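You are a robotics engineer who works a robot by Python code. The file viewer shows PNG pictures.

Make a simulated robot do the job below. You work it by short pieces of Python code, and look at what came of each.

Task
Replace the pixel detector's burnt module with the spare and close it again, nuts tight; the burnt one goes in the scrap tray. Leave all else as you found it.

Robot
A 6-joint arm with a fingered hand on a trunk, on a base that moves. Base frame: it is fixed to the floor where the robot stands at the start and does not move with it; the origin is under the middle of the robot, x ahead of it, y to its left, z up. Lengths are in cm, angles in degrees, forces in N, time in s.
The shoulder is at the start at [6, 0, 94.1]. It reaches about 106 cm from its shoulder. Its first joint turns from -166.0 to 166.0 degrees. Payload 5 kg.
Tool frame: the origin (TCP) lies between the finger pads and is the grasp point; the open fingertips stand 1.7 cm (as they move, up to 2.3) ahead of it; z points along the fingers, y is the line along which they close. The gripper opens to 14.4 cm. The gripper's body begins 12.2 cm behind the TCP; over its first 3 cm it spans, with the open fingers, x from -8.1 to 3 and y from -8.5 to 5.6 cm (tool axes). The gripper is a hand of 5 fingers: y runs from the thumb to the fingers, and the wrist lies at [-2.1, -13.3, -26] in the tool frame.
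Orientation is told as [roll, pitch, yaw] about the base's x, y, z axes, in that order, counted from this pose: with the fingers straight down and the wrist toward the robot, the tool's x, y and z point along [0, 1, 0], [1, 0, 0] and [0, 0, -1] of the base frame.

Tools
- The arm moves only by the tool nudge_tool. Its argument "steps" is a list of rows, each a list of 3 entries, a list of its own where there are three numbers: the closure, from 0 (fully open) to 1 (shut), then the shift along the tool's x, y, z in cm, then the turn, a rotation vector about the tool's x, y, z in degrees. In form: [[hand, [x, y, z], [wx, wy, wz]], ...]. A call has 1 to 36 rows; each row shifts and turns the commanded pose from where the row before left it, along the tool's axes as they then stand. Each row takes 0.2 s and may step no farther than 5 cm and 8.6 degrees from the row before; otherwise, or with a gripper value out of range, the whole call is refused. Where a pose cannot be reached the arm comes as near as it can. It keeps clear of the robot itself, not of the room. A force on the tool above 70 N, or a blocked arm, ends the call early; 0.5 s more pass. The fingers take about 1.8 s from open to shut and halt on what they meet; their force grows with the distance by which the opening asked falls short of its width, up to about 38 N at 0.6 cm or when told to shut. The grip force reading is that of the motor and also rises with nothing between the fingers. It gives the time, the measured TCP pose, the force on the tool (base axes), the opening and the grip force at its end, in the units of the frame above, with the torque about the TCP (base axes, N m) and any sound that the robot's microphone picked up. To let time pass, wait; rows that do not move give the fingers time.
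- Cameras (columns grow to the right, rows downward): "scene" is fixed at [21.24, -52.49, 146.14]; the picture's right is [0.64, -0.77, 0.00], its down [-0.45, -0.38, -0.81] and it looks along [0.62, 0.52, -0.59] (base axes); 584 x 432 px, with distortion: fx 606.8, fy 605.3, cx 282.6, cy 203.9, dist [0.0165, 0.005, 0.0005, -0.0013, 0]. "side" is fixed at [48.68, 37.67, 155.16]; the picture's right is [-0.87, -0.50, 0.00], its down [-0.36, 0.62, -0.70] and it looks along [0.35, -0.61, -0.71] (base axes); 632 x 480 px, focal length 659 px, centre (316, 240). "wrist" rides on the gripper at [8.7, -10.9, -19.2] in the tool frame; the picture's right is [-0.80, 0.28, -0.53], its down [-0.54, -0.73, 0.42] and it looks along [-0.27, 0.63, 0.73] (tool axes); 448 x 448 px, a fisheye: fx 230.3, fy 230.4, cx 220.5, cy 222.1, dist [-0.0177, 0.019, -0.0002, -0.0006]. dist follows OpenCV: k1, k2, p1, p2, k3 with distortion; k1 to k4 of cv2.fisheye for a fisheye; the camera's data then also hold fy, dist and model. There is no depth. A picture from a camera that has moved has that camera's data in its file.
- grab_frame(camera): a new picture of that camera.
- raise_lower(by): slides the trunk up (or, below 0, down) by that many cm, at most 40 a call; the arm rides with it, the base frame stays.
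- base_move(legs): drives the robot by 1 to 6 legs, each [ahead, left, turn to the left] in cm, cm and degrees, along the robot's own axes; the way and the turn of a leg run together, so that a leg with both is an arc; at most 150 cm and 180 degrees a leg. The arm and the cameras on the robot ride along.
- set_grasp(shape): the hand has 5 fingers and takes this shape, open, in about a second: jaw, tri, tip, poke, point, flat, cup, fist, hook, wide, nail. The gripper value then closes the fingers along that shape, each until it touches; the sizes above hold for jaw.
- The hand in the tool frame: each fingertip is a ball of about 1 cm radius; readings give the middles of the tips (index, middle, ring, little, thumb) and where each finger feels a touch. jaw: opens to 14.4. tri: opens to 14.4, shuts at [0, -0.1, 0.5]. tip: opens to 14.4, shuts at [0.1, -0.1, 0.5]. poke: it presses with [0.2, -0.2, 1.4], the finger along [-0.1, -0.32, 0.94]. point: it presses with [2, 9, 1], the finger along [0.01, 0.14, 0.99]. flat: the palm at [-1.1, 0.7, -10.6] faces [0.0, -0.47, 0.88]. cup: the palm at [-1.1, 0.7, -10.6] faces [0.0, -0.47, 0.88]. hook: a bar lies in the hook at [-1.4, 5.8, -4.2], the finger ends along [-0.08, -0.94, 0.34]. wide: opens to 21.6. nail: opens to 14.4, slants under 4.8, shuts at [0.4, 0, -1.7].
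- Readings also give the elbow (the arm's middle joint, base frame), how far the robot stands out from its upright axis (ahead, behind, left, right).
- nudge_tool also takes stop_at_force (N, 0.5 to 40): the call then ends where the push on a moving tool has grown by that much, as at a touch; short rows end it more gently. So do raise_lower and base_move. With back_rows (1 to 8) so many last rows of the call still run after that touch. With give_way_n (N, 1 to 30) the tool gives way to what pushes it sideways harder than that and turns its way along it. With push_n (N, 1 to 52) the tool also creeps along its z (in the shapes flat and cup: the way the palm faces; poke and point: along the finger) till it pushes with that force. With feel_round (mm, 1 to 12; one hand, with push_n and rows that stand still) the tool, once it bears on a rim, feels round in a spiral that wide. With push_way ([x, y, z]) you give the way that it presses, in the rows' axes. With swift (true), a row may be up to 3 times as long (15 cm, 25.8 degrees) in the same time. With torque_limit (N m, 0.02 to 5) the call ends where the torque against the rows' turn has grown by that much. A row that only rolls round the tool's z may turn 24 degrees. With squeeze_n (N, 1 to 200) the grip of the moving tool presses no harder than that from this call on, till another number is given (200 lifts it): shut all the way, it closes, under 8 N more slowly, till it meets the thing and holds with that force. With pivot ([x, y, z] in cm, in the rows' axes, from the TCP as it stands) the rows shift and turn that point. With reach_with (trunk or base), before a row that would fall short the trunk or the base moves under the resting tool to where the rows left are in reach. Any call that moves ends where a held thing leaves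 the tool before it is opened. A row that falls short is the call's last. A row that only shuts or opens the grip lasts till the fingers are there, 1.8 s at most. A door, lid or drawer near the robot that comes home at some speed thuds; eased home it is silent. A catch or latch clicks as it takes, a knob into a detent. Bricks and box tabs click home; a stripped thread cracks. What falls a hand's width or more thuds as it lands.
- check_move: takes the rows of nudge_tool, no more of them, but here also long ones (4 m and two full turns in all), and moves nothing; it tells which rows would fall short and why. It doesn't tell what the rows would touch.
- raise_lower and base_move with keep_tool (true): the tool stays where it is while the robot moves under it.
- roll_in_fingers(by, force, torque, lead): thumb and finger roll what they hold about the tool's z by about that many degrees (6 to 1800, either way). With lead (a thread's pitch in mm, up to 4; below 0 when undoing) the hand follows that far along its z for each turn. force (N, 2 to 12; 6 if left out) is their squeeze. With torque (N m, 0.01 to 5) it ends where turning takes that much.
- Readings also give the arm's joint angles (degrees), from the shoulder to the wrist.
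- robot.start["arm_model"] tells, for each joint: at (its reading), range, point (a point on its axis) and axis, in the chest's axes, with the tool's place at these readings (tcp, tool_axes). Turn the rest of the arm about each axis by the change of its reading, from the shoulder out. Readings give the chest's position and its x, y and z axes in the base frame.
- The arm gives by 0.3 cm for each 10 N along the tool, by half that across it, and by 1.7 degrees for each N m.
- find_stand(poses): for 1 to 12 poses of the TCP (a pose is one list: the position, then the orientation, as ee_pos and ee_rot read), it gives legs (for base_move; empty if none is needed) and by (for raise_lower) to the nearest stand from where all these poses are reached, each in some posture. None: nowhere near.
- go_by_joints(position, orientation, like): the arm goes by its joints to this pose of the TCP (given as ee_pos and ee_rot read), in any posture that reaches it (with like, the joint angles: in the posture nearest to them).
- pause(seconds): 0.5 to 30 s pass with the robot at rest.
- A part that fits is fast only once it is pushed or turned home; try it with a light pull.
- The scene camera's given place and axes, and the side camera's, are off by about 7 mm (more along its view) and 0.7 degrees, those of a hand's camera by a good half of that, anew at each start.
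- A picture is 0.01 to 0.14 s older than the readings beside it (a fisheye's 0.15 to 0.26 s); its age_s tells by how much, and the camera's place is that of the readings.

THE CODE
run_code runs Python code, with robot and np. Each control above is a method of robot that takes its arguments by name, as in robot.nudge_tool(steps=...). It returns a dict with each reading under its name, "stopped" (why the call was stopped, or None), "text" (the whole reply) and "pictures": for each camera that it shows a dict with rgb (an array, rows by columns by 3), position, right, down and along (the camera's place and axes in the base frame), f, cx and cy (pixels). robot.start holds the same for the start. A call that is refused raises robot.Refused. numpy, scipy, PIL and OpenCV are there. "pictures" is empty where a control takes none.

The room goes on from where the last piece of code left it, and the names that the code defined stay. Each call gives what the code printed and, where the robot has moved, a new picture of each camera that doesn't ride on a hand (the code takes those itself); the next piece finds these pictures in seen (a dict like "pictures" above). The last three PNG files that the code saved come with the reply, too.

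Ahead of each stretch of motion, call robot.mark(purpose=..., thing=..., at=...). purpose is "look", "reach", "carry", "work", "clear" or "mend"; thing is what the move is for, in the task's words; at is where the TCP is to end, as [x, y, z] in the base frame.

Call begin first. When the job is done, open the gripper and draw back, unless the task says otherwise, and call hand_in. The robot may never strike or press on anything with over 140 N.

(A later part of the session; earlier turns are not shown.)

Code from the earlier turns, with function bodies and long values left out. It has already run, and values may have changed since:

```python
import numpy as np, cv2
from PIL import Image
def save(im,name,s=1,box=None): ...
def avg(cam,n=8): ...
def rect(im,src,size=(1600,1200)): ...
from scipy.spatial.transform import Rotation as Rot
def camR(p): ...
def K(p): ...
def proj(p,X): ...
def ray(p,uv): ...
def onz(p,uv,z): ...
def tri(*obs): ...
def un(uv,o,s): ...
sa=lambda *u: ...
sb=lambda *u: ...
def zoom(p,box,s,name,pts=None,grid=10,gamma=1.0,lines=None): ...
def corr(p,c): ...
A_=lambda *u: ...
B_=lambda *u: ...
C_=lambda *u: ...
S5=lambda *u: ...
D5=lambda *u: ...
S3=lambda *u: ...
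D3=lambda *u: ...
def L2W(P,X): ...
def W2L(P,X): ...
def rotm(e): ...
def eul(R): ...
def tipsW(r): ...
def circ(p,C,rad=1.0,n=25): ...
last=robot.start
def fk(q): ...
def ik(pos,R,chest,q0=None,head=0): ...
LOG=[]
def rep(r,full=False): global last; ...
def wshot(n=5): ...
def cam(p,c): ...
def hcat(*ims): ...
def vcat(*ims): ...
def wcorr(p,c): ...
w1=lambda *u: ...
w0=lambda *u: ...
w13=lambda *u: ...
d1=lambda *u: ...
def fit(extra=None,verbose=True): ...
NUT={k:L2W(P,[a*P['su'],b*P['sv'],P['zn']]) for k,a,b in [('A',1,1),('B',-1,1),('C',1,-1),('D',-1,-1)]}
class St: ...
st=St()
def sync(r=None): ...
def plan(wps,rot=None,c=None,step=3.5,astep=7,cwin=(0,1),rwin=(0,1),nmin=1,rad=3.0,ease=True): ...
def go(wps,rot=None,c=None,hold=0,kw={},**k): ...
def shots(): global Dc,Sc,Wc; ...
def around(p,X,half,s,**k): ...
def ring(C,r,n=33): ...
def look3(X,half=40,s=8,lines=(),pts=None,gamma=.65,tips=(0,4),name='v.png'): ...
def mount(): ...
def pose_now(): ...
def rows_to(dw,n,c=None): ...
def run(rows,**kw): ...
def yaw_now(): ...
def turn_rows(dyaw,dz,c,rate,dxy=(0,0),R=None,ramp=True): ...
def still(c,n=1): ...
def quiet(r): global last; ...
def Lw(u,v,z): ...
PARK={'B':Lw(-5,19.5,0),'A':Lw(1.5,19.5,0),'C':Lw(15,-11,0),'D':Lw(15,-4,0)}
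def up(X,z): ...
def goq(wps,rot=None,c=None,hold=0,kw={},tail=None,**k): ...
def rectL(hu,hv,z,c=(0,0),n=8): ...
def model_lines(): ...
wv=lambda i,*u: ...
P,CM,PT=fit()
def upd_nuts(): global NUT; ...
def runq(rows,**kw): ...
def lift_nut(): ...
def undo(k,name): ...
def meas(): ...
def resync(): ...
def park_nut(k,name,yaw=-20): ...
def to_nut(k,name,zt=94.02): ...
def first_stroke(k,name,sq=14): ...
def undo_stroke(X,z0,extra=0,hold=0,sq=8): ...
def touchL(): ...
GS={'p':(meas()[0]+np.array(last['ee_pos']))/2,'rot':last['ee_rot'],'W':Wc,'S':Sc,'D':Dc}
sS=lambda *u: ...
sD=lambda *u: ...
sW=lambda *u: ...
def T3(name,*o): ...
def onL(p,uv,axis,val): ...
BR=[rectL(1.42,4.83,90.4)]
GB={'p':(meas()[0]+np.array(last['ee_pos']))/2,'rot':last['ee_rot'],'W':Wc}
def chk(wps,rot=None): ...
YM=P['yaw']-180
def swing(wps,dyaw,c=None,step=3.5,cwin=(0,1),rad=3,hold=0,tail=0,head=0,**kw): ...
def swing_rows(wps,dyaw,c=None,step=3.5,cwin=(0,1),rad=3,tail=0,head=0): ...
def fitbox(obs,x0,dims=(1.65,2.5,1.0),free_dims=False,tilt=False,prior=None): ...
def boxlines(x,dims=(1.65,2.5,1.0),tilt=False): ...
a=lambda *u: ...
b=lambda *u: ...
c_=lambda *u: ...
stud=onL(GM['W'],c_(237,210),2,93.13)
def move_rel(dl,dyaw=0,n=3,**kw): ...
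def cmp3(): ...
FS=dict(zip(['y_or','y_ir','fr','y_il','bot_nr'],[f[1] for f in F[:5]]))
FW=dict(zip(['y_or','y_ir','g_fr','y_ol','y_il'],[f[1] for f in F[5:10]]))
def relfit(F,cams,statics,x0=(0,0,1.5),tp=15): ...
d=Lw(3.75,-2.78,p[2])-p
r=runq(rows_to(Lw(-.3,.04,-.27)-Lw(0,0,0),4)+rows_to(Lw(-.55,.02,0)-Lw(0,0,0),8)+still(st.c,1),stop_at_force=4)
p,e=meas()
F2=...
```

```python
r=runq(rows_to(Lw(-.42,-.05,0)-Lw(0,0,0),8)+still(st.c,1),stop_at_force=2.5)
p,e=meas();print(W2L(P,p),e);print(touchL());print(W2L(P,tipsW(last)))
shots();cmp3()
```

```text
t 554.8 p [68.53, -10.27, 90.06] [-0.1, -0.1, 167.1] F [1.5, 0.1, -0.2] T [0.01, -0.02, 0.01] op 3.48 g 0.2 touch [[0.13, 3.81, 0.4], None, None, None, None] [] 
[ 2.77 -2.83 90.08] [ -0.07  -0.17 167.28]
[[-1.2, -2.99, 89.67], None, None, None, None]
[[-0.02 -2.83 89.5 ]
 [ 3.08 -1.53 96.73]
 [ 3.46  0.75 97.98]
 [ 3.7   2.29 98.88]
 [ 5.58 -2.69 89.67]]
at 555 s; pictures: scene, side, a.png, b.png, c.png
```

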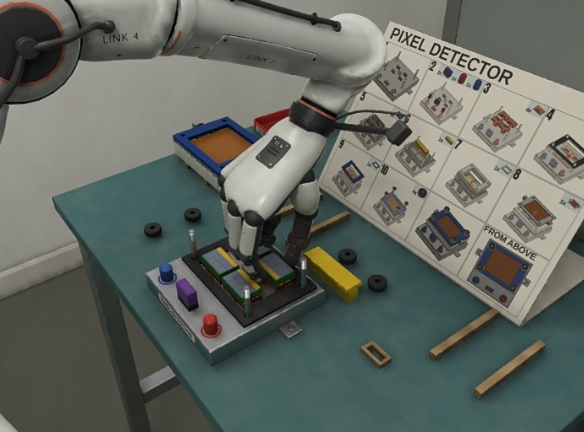

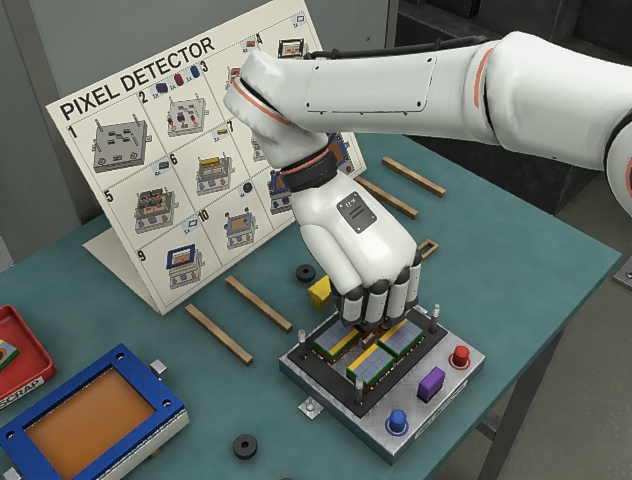

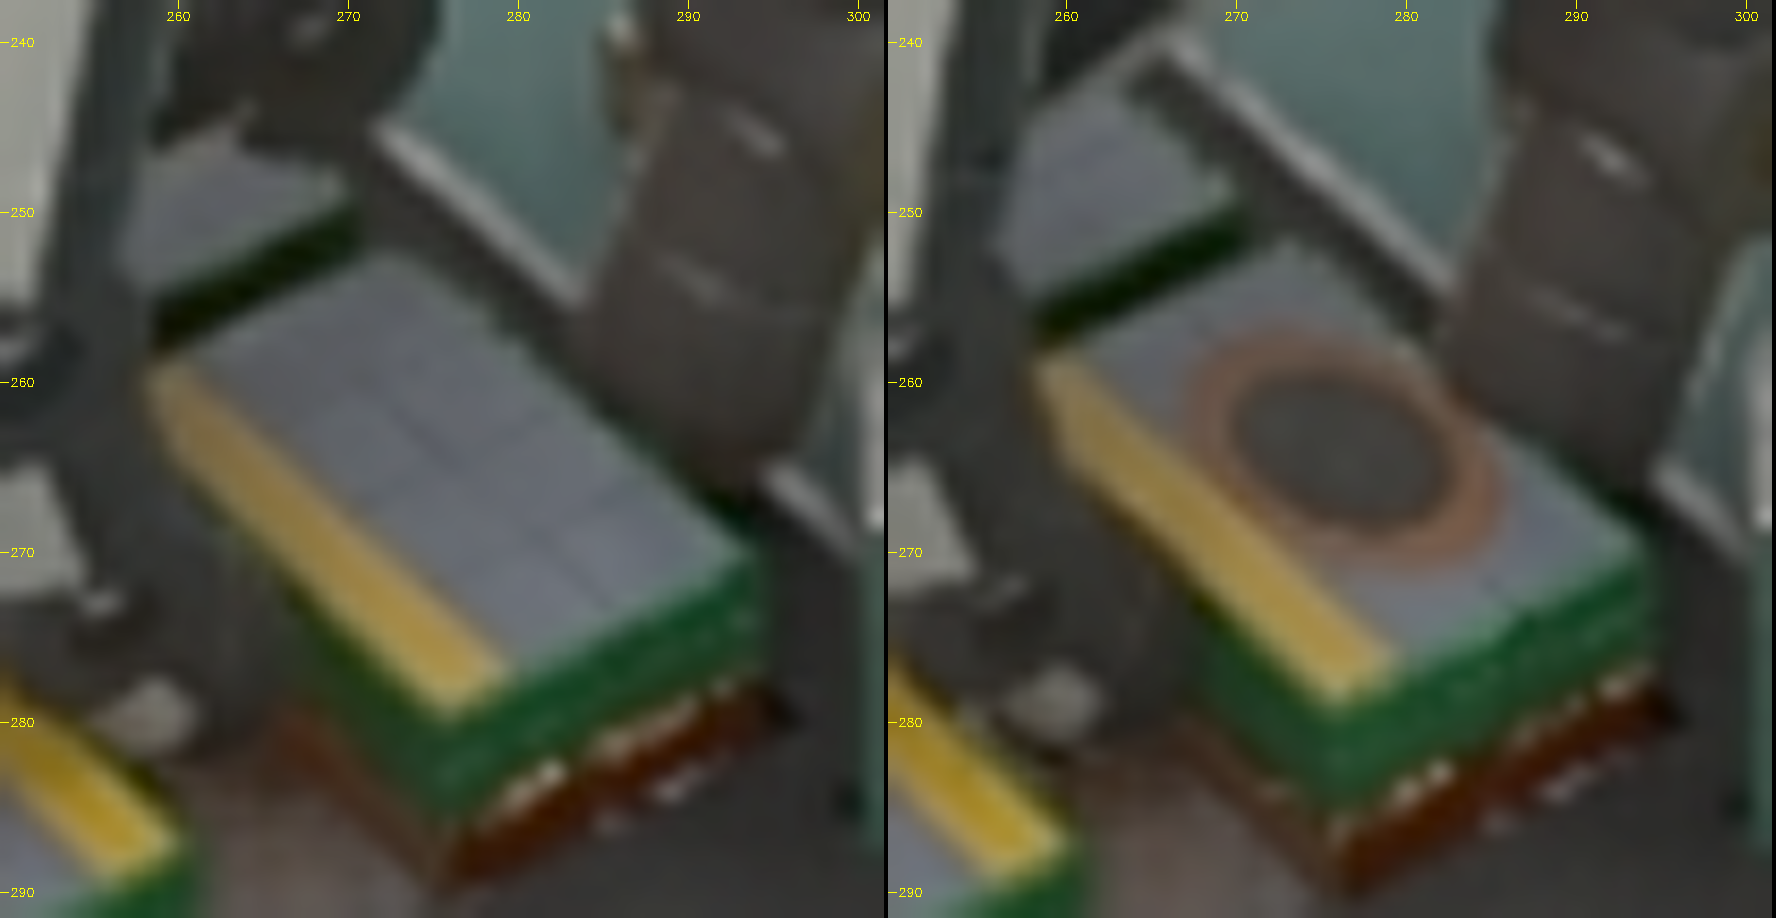

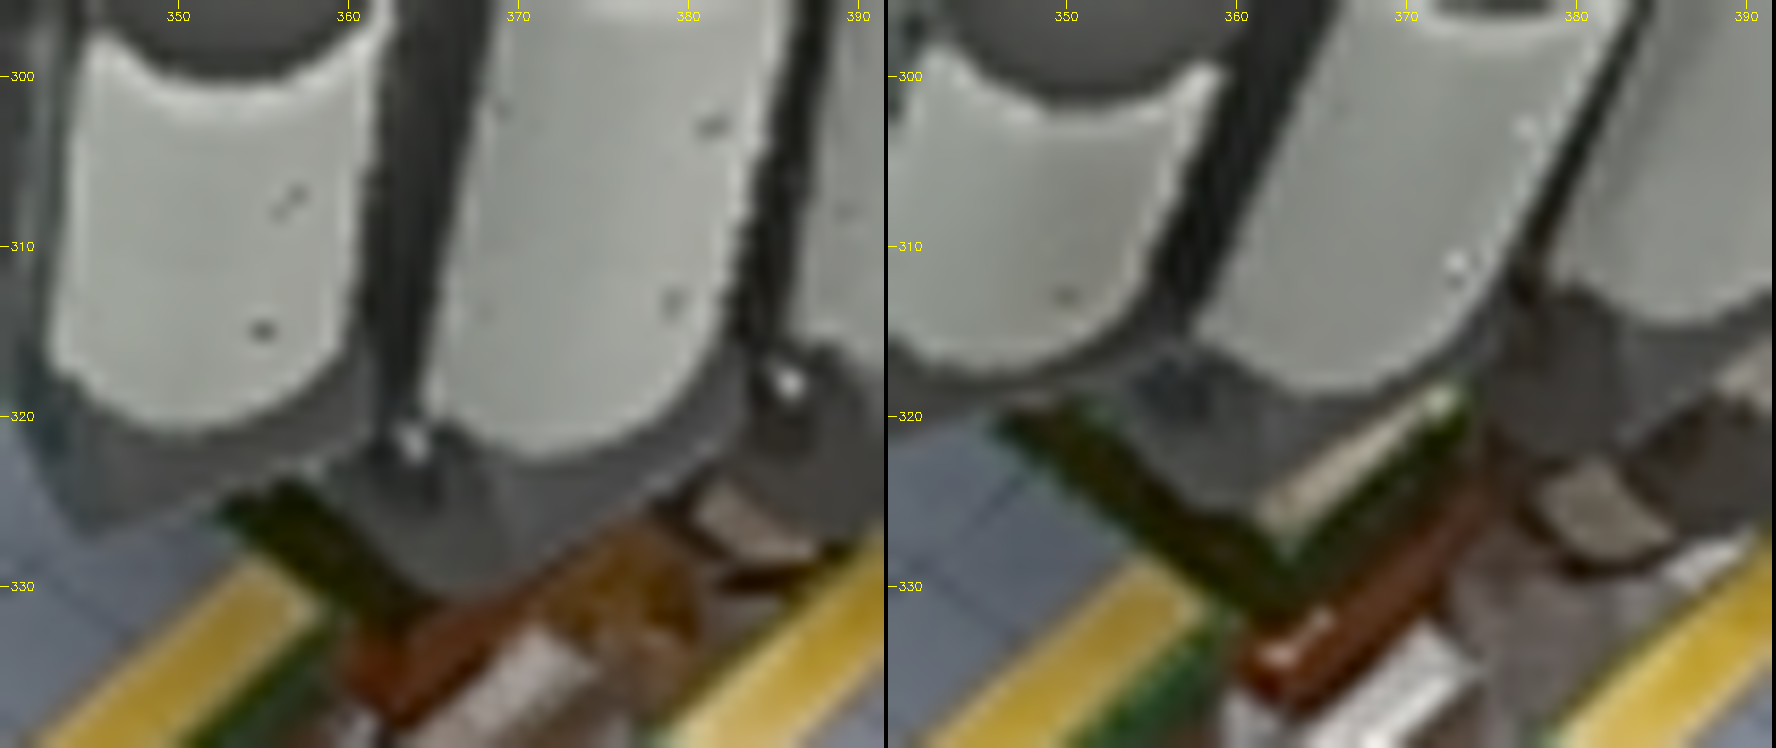

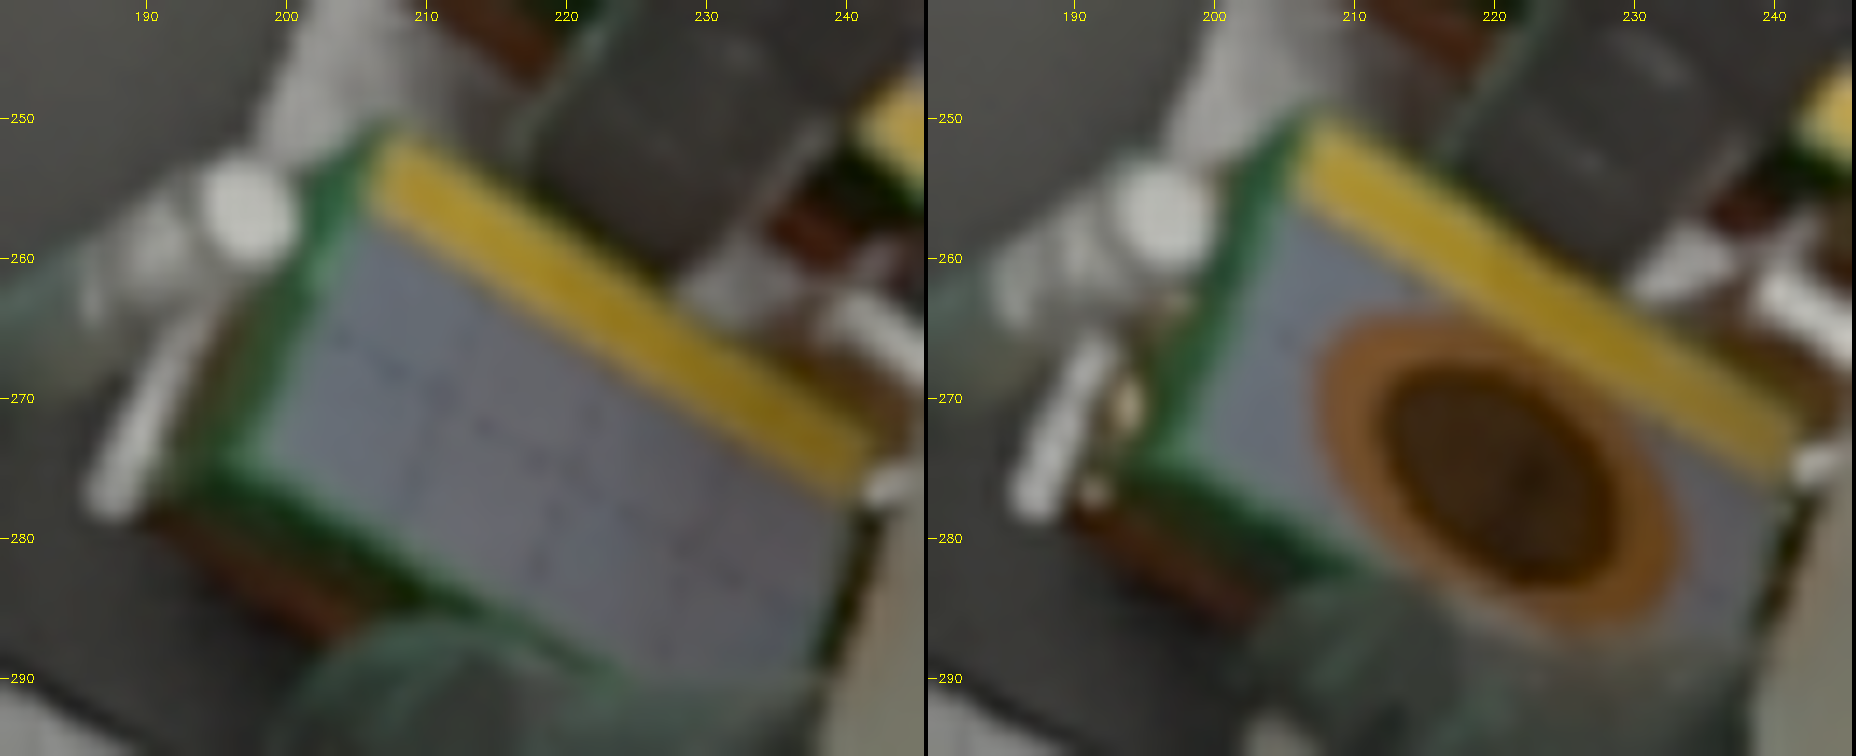

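```python
robot.mark(purpose='work',thing='the spare module into its socket',at=[float(v) for v in Lw(2.75,-2.8,90.0)])
r=runq(rows_to(Lw(.03,0,.27)-Lw(0,0,0),2)+still(1,2),squeeze_n=16)
print(touchL())
r=runq(rows_to([0,0,-.55],6)+still(1,1),stop_at_force=10)
print(touchL());p,e=meas();print(W2L(P,p),e)
shots();cmp3()
```

```text
t 556.7 p [68.49, -10.3, 90.22] [-0.1, -0.1, 167.1] F [0.03, 0.11, 0.28] T [-0.03, 0.01, 0.0] op 2.59 g 16.2 touch [[0.01, 1.61, 0.53], None, None, None, [-0.03, -1.57, 0.47]] [] 
[[0.97, -2.86, 89.69], None, None, None, [4.15, -2.74, 89.75]]
t 558.2 p [68.47, -10.26, 89.96] [-0.1, 0.0, 167.1] F [-0.1, 0.1, 7.6] T [0.03, 0.05, -0.01] op 2.68 g 15.5 touch [[-0.01, 1.59, 0.53], None, None, None, [0.02, -1.62, 0.33]] [] 
[[0.96, -2.8, 89.43], None, None, None, [4.17, -2.76, 89.63]]
[ 2.8  -2.83 90.04] [ -0.08  -0.08 167.21]
at 558 s; pictures: scene, side, a.png, b.png, c.png
```

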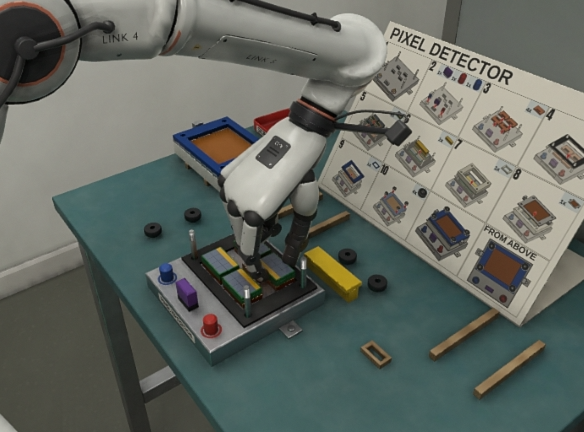

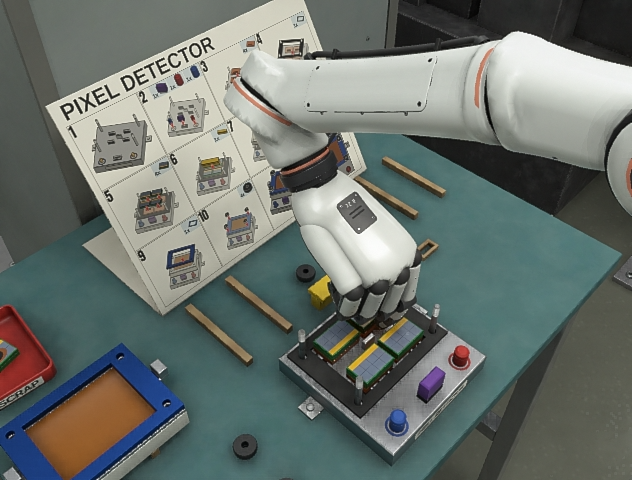

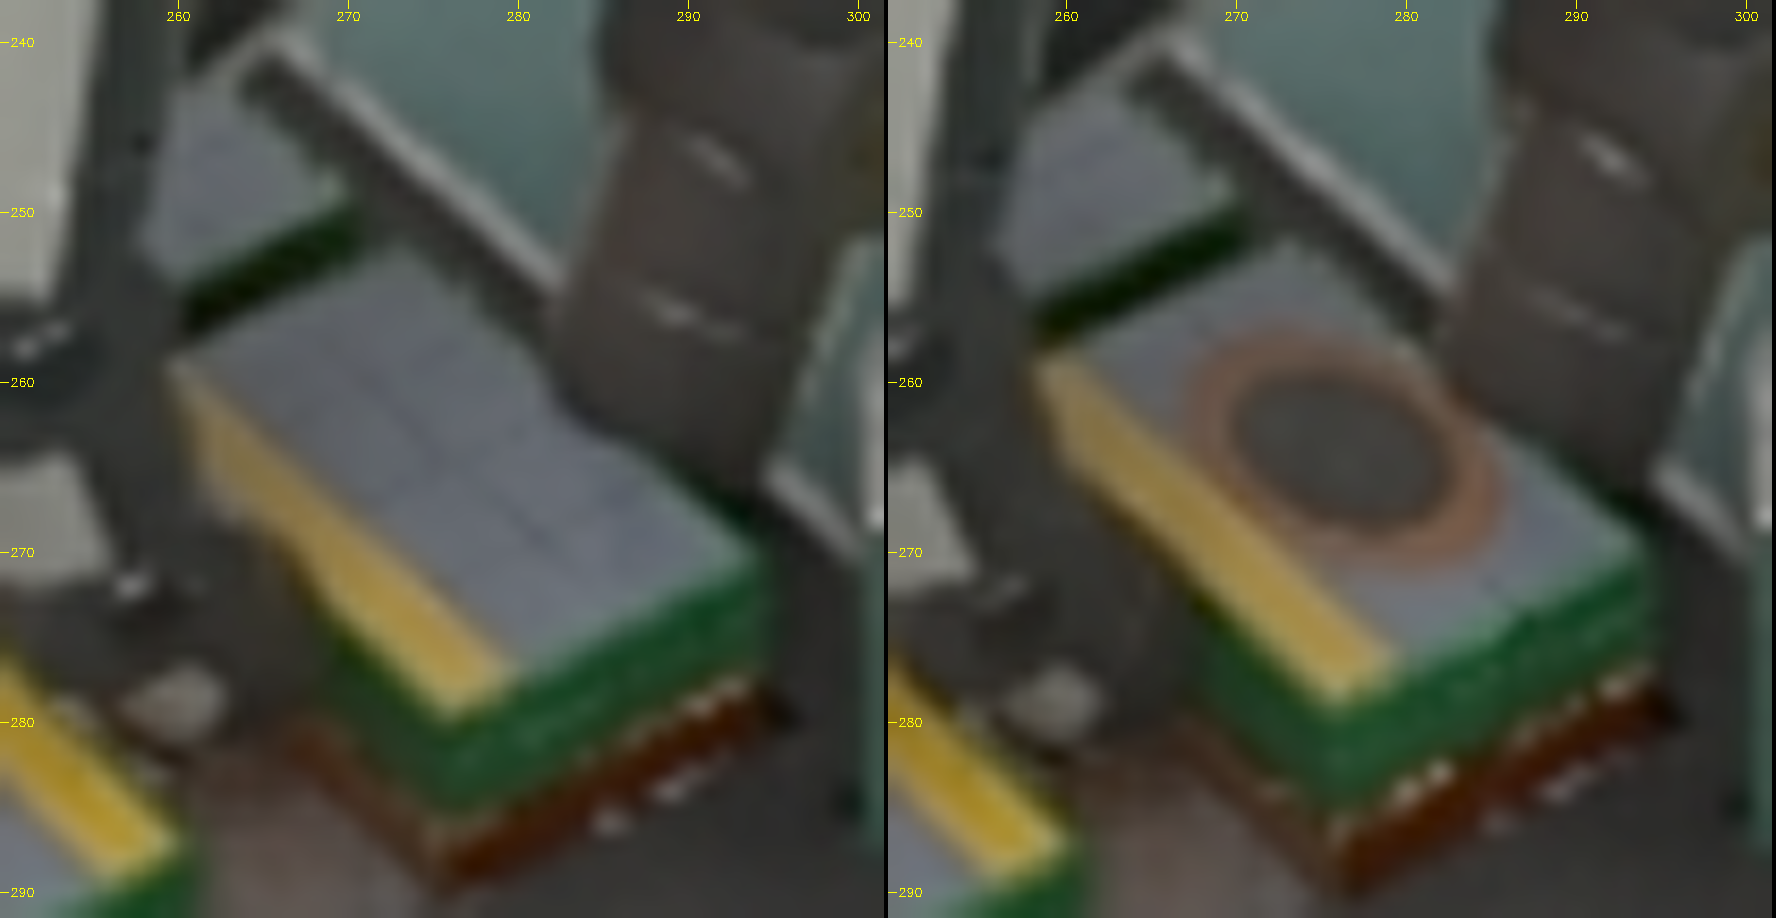

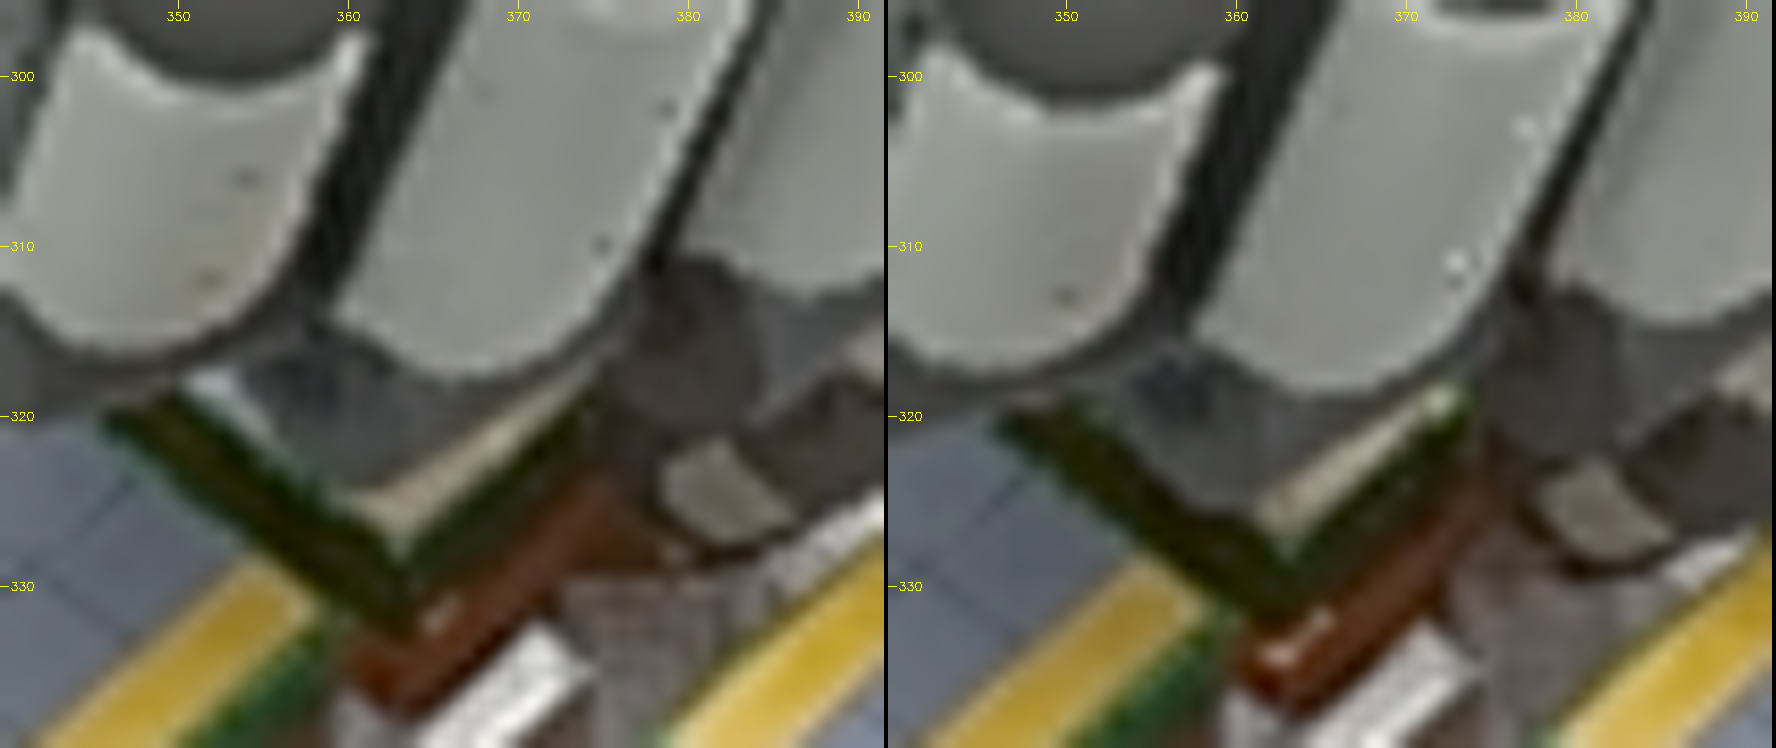

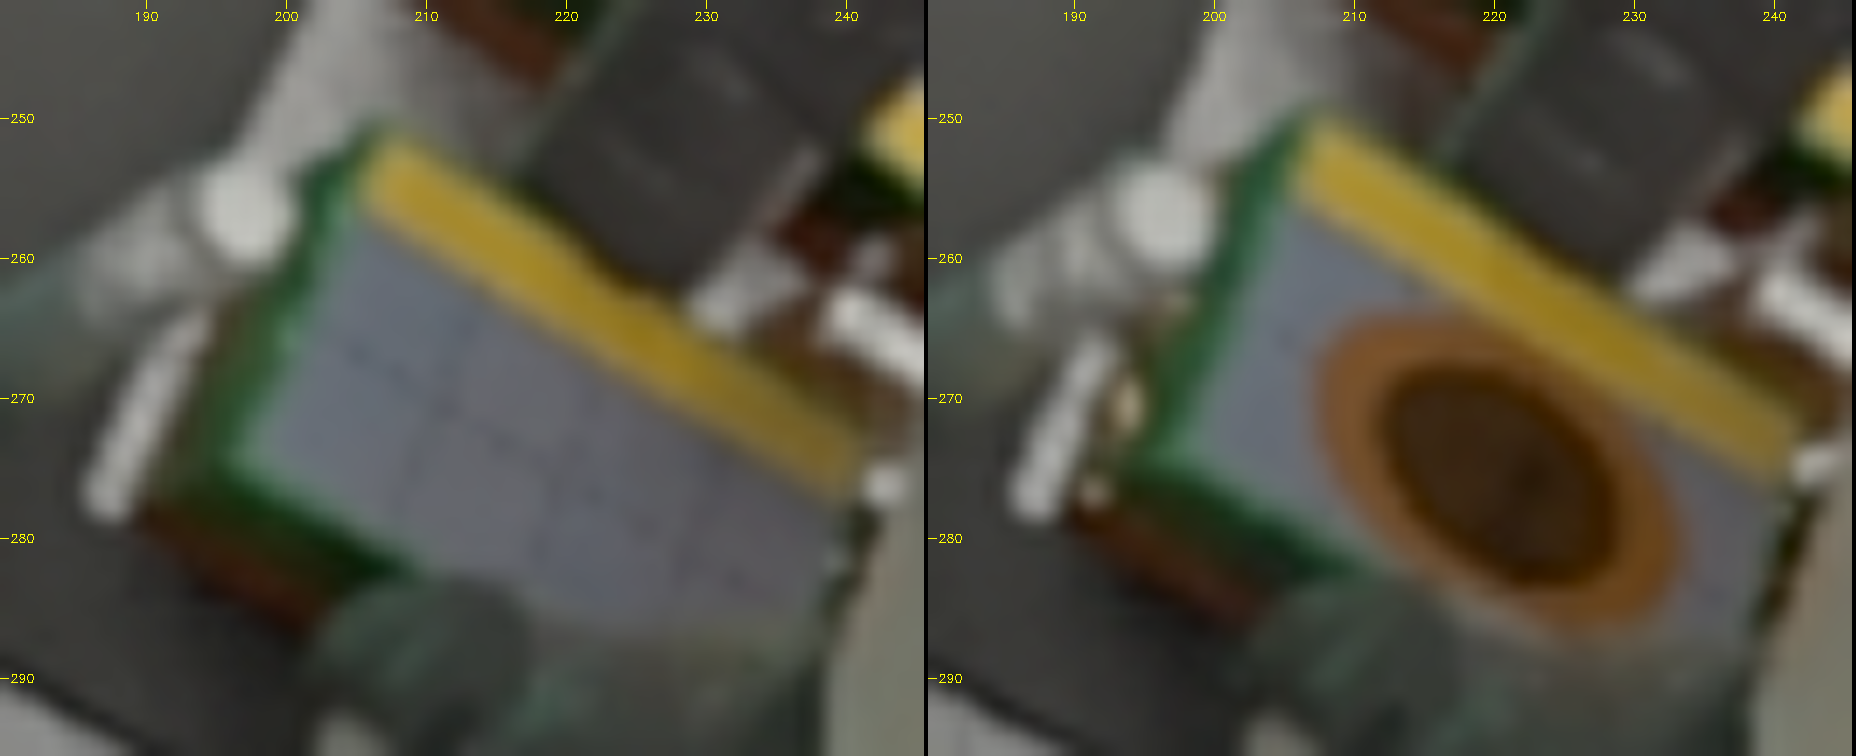

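```python
print(st.p,eul(st.R),st.c)
print(GB['rot'],GS['rot'],GS['p'],GS['rail_p'],NUT,PARK,YM)
shots()
look3(Lw(3,-3,89.5),half=7,s=5,name='a.png') if False else None
```

```text
[ 68.48 -10.32  89.82] [  0.     0.   167.55] 1.0
[0.0, -0.2, 75.9] [-0.1, -0.1, -14.3] [66.89 -7.11 90.96] [88.31 18.39 89.  ] {'A': array([72.77, -1.23, 93.5 ]), 'B': array([64.06,  0.98, 93.5 ]), 'C': array([ 69.31, -14.87,  93.5 ]), 'D': array([ 60.59, -12.66,  93.5 ])} {'B': array([66.53, 13.08,  0.  ]), 'A': array([72.83, 11.47,  0.  ]), 'C': array([ 78.4 , -21.41,   0.  ]), 'D': array([ 80.12, -14.63,   0.  ])} -194.25221786970735
at 558 s; pictures: none, as the robot has not moved
```

```python
robot.mark(purpose='clear',thing='the spare module',at=[68.48,-10.3,97.5])
runq(rows_to([0,0,.15],1)+still(.765,2),squeeze_n=16)
print(meas(),last['fingertips'])
r=runq(rows_to([0,0,.5],2)+rows_to([0,0,2.0],3),stop_at_force=5)
shots()
look3(Lw(2.6,-3,89.6),half=40,s=8,name='v.png')
```

```text
t 559.9 p [68.47, -10.3, 89.92] [-0.1, -0.1, 167.1] F [0.27, 0.2, 2.13] T [-0.01, -0.01, 0.03] op 3.42 g 0.1 touch [[-0.02, 3.59, 0.26], None, None, None, [0.52, -3.24, 1.67]] [] 
(array([ 68.7 , -10.41,  90.01]), array([ -0.06,  -0.1 , 167.28])) [[0.02, 2.61, 0.63], [-1.15, -0.26, -8.27], [-3.62, -0.62, -9.29], [-5.15, -0.86, -9.97], [-0.07, -2.83, 0.41]]
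t 561.6 p [68.6, -10.3, 92.3] [-0.1, -0.1, 167.1] F [-0.1, 0.4, -0.5] T [-0.04, -0.01, -0.02] op 3.56 g 0.0 touch None [] 
box (234, 227, 314, 307) s 8
box (328, 270, 408, 350) s 8
box (167, 236, 247, 316) s 8
at 562 s; pictures: scene, side, v.png
```

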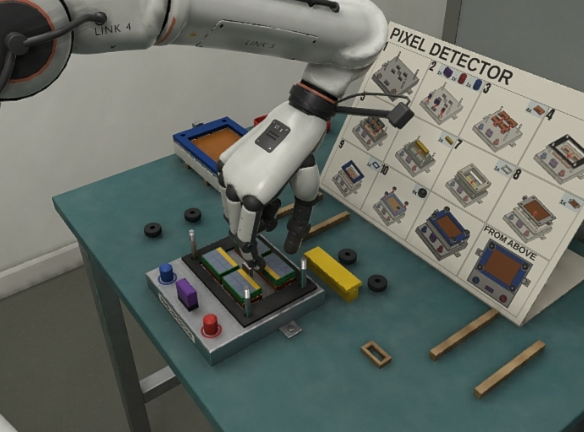

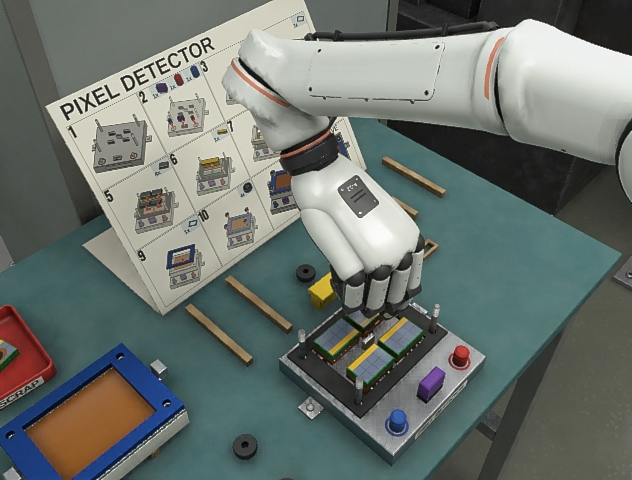

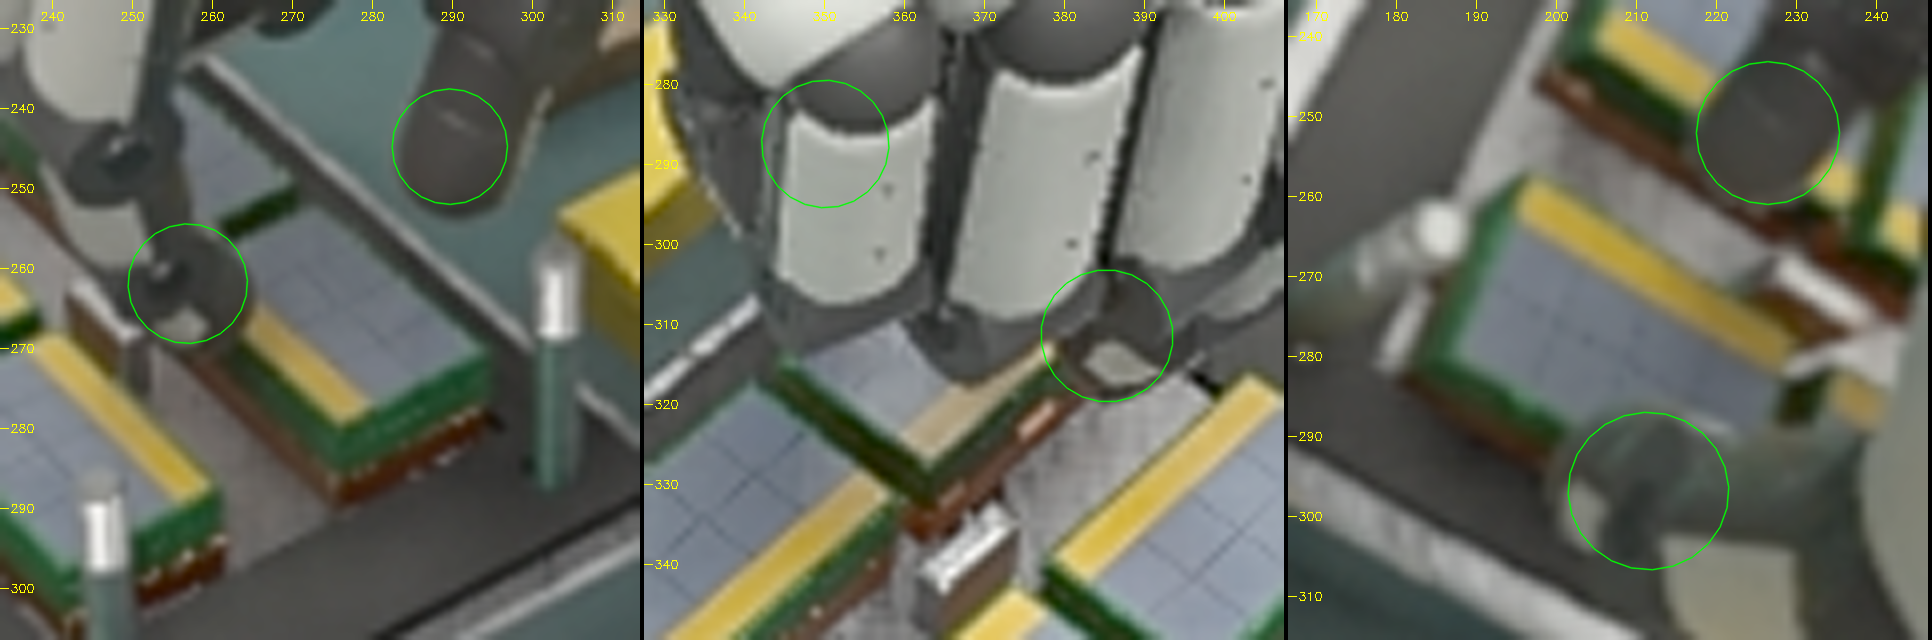

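```python
a=zoom(Sc,(200,150,330,290),7,None,gamma=.7)
b=zoom(Dc,(310,200,440,340),7,None,gamma=.7)
Image.fromarray(hcat(a,b)).save('v.png')
print(last['fingertips'])
for i,l in enumerate(LOG):
    if l.get('shape')=='tip' and 9<l['opening']<12 and 70<l['ee_rot'][2]<80: print(i,l['clock'],l['ee_pos'],l['ee_rot'],l['opening'],l['grip_force'],l['fingertips'][0],l['fingertips'][4],l['force'],l.get('touch'))
```

```text
[[-0.02, 2.78, 0.46], [-1.29, -0.74, -6.9], [-3.44, -1.04, -7.94], [-5.2, -1.04, -8.87], [-0.07, -2.83, 0.41]]
83 481.3 [66.78, -6.55, 93.13] [0.0, -0.2, 76.0] 11.31 0.0 [0.02, 6.58, 0.57] [-0.07, -6.85, 0.42] [-0.4, 0.4, -0.1] None
84 481.8 [66.78, -6.55, 93.13] [0.0, -0.2, 76.0] 11.31 0.0 [0.02, 6.58, 0.57] [-0.07, -6.85, 0.42] [0.3, -0.4, 0.6] None
85 483.6 [66.79, -6.77, 90.44] [0.1, -0.2, 76.0] 11.31 0.0 [0.02, 6.58, 0.57] [-0.07, -6.85, 0.42] [-0.4, -0.1, 0.6] None
90 495.5 [75.03, -15.09, 87.65] [-0.1, 0.0, 76.0] 11.43 0.0 [-0.02, 6.67, 0.66] [0.04, -6.74, 0.35] [-0.1, 0.0, -1.1] None
91 497.1 [75.16, -15.12, 95.59] [-0.1, 0.0, 75.9] 11.43 0.1 [-0.02, 6.67, 0.66] [0.04, -6.74, 0.35] [-0.1, 0.1, 0.3] None
at 562 s; pictures: v.png
```

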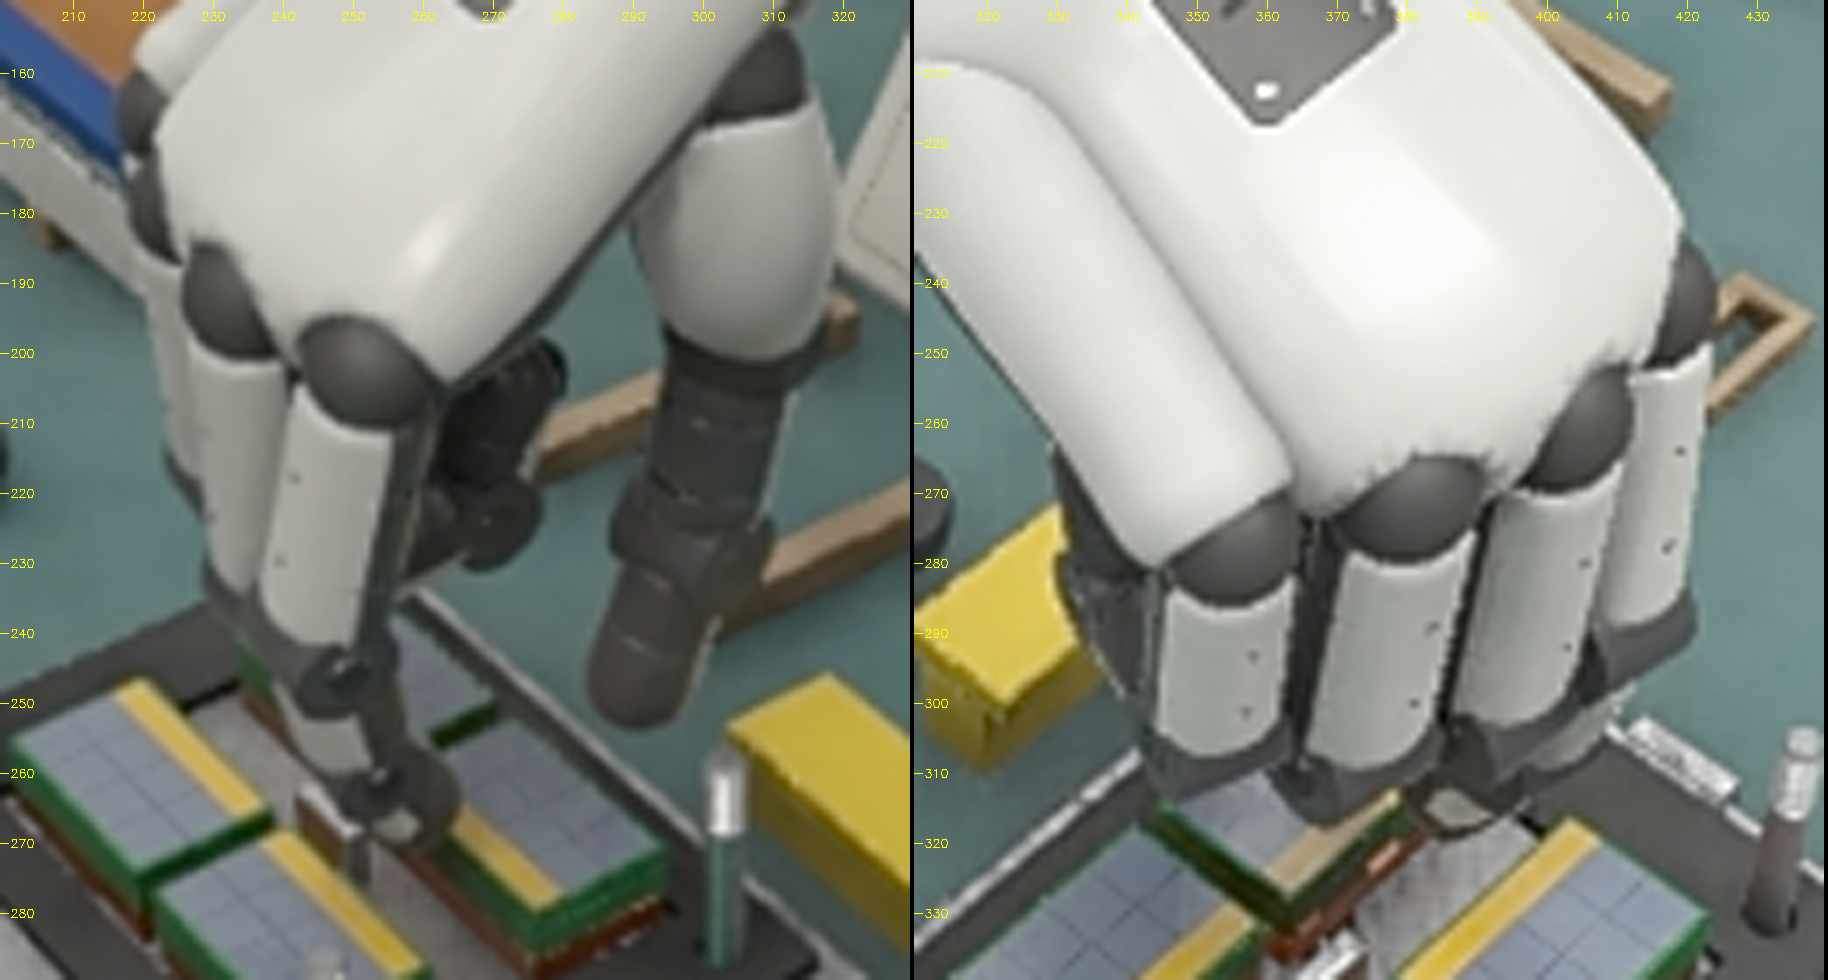

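```python
resync();print(st.p,yaw_now())
dy=75.75-(yaw_now()-360)
Xb=GB['park']
rows=swing_rows([up(st.p,98),up(Xb,98),up(Xb,97)],dy,c=.215,cwin=(.5,.95),head=2,rad=2)
print(dy,len(rows))
print(robot.check_move(steps=rows)['text'])
p=st.p.copy();R=st.R.copy();q=np.array(last['joint angles']);ch=np.array(last['chest position'])
for i,(c,d,w) in enumerate(rows):
    p=p+R@np.array(d);R=R@Rot.from_rotvec(np.radians(w)).as_matrix()
    q,e=ik(p,R,ch,q)
    if i%2==0 or i==len(rows)-1: print(i,round(c,2),p.round(1),eul(R).round(0),q.round(0),round(e,2))
```

```text
[ 68.63 -10.37  92.35] 167.24542852250627
268.50457147749376 34
every row is in reach
fingertips at the last pose, as now bent (base frame): [[75.7, -12.6, 96.6], [76.1, -16.3, 104.0], [78.2, -17.1, 105.0], [79.8, -17.6, 106.0], [74.3, -17.9, 96.7]]
0 0.77 [ 68.6 -10.4  92.5] [  0.   0. 167.] [ 10.  33.   0.  79. -48. 134. 132.] 0.0
2 0.77 [ 68.6 -10.4  93. ] [  0.   0. 176.] [  9.  32.   0.  79. -53. 134. 126.] 0.0
4 0.77 [ 68.6 -10.4  93.6] [   0.    0. -168.] [  5.  29.   0.  82. -59. 131. 115.] 0.0
6 0.77 [ 68.6 -10.4  94.3] [   0.    0. -151.] [  2.  25.   0.  87. -62. 124. 107.] 0.0
8 0.77 [ 68.6 -10.4  95.1] [   0.    0. -134.] [ -1.  20.   0.  93. -64. 116. 101.] 0.0
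10 0.77 [ 68.6 -10.4  96.1] [   0.    0. -117.] [ -3.  15.   0.  99. -65. 105.  94.] 0.0
12 0.77 [ 68.8 -10.5  97. ] [   0.    0. -100.] [ -4.   9.   0. 106. -65.  94.  87.] 0.0
14 0.77 [ 69.4 -10.9  97.8] [  0.   0. -84.] [ -3.   3.   0. 111. -63.  81.  79.] 0.0
16 0.77 [ 70.2 -11.5  98. ] [  0.   0. -67.] [  0.  -2.   0. 116. -60.  67.  69.] 0.0
18 0.69 [ 71.  -12.2  98. ] [  0.   0. -50.] [  5.  -5.   0. 119. -52.  52.  55.] 0.0
20 0.62 [ 71.9 -12.8  98. ] [  0.   0. -33.] [ 11.  -6.   0. 121. -35.  38.  30.] 0.0
22 0.55 [ 72.7 -13.4  98. ] [  0.   0. -17.] [ 17.  -5.   0. 119.  -8.  33.  -9.] 0.0
24 0.48 [ 73.4 -13.9  98. ] [0. 0. 0.] [ 22.  -1.   0. 116.  15.  39. -50.] 0.0
26 0.41 [ 74.1 -14.4  98. ] [ 0.  0. 17.] [ 26.   4.   0. 110.  23.  51. -79.] 0.0
28 0.33 [ 74.7 -14.9  97.9] [ 0.  0. 34.] [  29.   11.    0.  102.   22.   65. -100.] 0.0
30 0.26 [ 75.1 -15.2  97.6] [ 0.  0. 51.] [  30.   18.    0.   93.   17.   80. -118.] 0.0
32 0.21 [ 75.1 -15.2  97.2] [ 0.  0. 67.] [  29.   24.    0.   84.    9.   94. -135.] 0.0
33 0.21 [ 75.1 -15.2  97. ] [ 0.  0. 76.] [  28.   27.    0.   80.    4.  102. -143.] 0.0
at 562 s; pictures: scene, side
```

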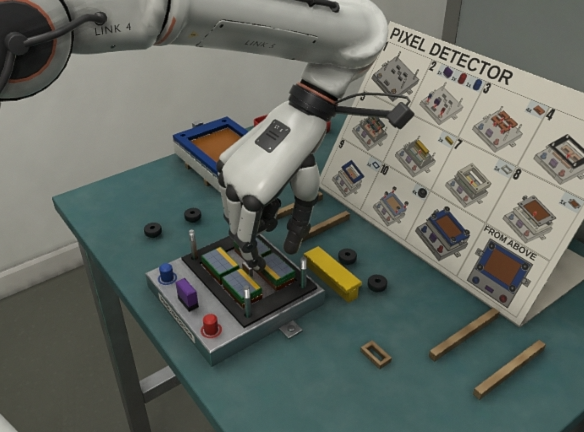

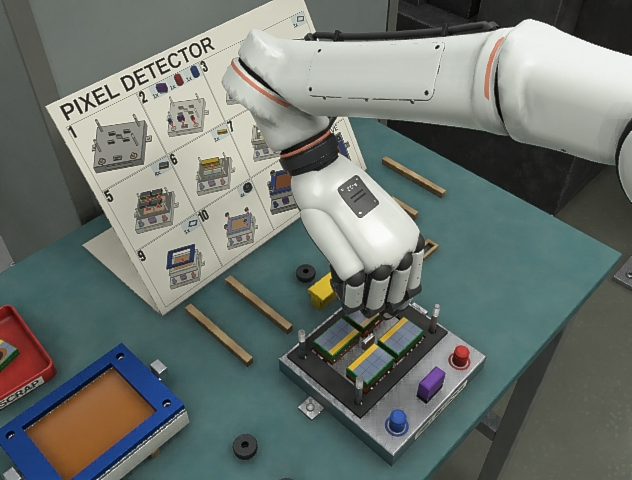

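```python
robot.mark(purpose='reach',thing='the yellow bridge on the bench',at=[float(v) for v in Xb])
p0=st.p.copy()
head=rows_to([0,0,1.3],1)+rows_to([0,0,2.2],1)
st.p=p0+[0,0,3.5]
rows=head+swing_rows([up(st.p,98),up(Xb,98),up(Xb,97)],dy,c=.215,cwin=(.5,.95),rad=2)+still(.215,1)
st.p=p0
print(len(rows))
runq(rows)
print(meas(),last['joint angles'])
shots()
look3(Lw(2.6,-3,89.6),half=50,s=6,name='v.png',lines=[BR] if np.ndim(BR)==2 else BR)
```

```text
35
t 569.0 p [75.15, -15.24, 97.12] [0.1, -0.3, 75.7] F [0.4, 1.2, -0.4] T [-0.01, 0.01, -0.02] op 11.13 g 0.0 touch None [] 
(array([ 75.25, -15.29,  97.11]), array([ 0.25, -0.3 , 75.71])) [28.5, 27.3, 0.0, 80.1, 4.5, 101.9, -143.3]
box (224, 217, 324, 317) s 6
box (318, 260, 418, 360) s 6
box (99, 187, 199, 287) s 6
at 569 s; pictures: scene, side, v.png
```

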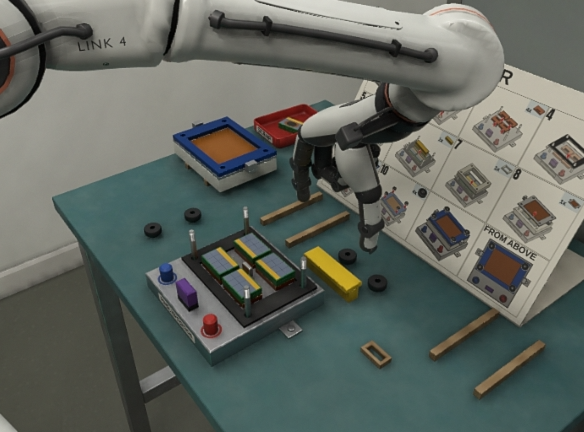

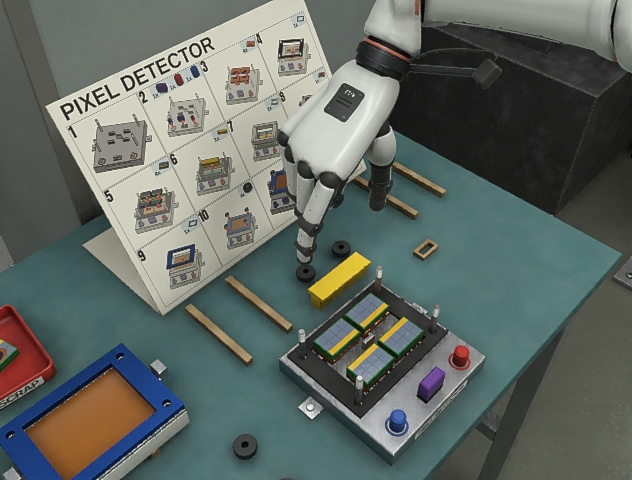

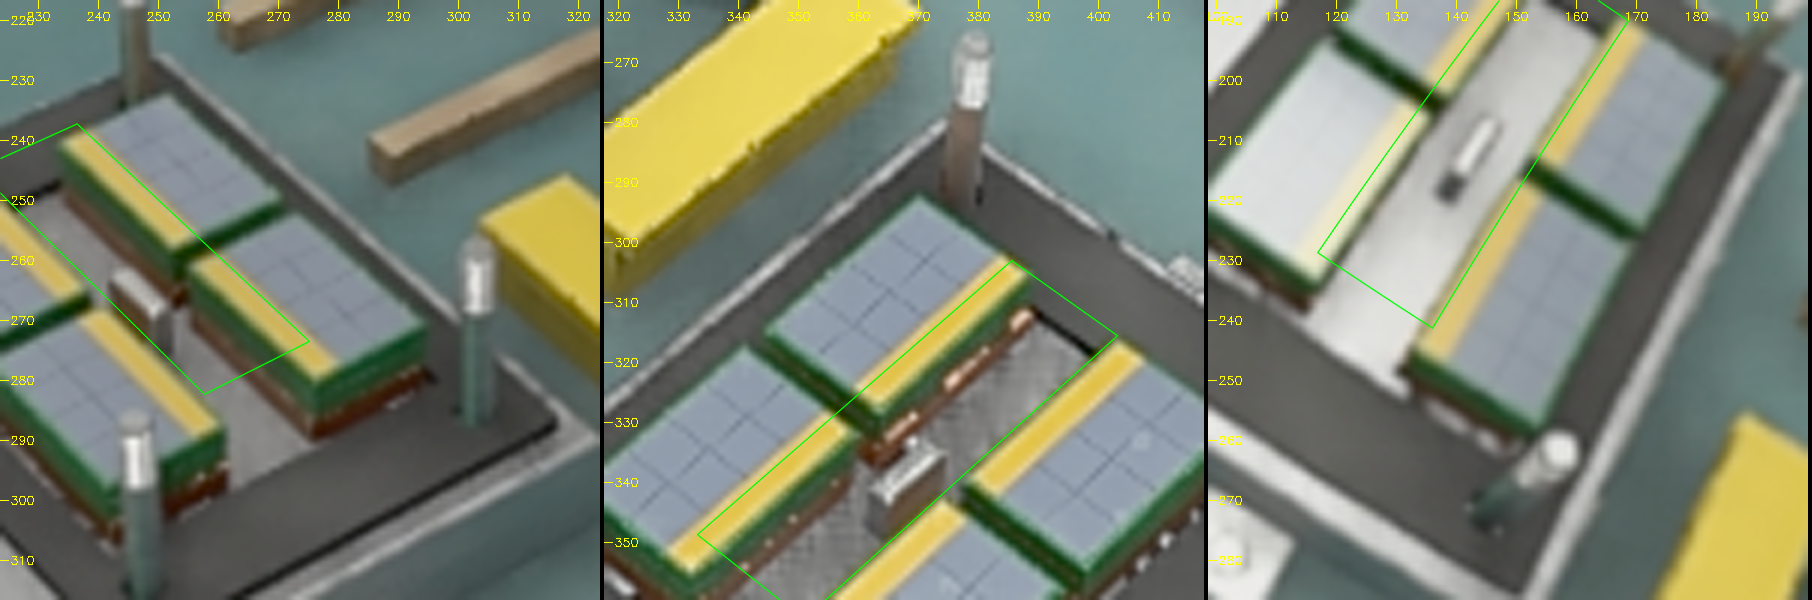

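```python
a=zoom(Sc,(180,200,340,330),6,None,gamma=.75)
b=zoom(Dc,(290,255,450,410),6,None,gamma=.75)
Image.fromarray(hcat(a,b)).save('v.png')
bl=[rectL(2.85/2,9.65/2,87.55,c=tuple(W2L(P,Xb)[:2]-[0.04,0.1]))]
look3(Xb,half=55,s=5,name='w.png',lines=bl)
Image.fromarray(hcat(zoom(Wc,(60,100,330,370),3,None,gamma=.75))).save('x.png')
```

```text
box (275, 211, 385, 321) s 5
box (284, 221, 394, 331) s 5
box (129, 233, 239, 343) s 5
at 569 s; pictures: v.png, w.png, x.png
```

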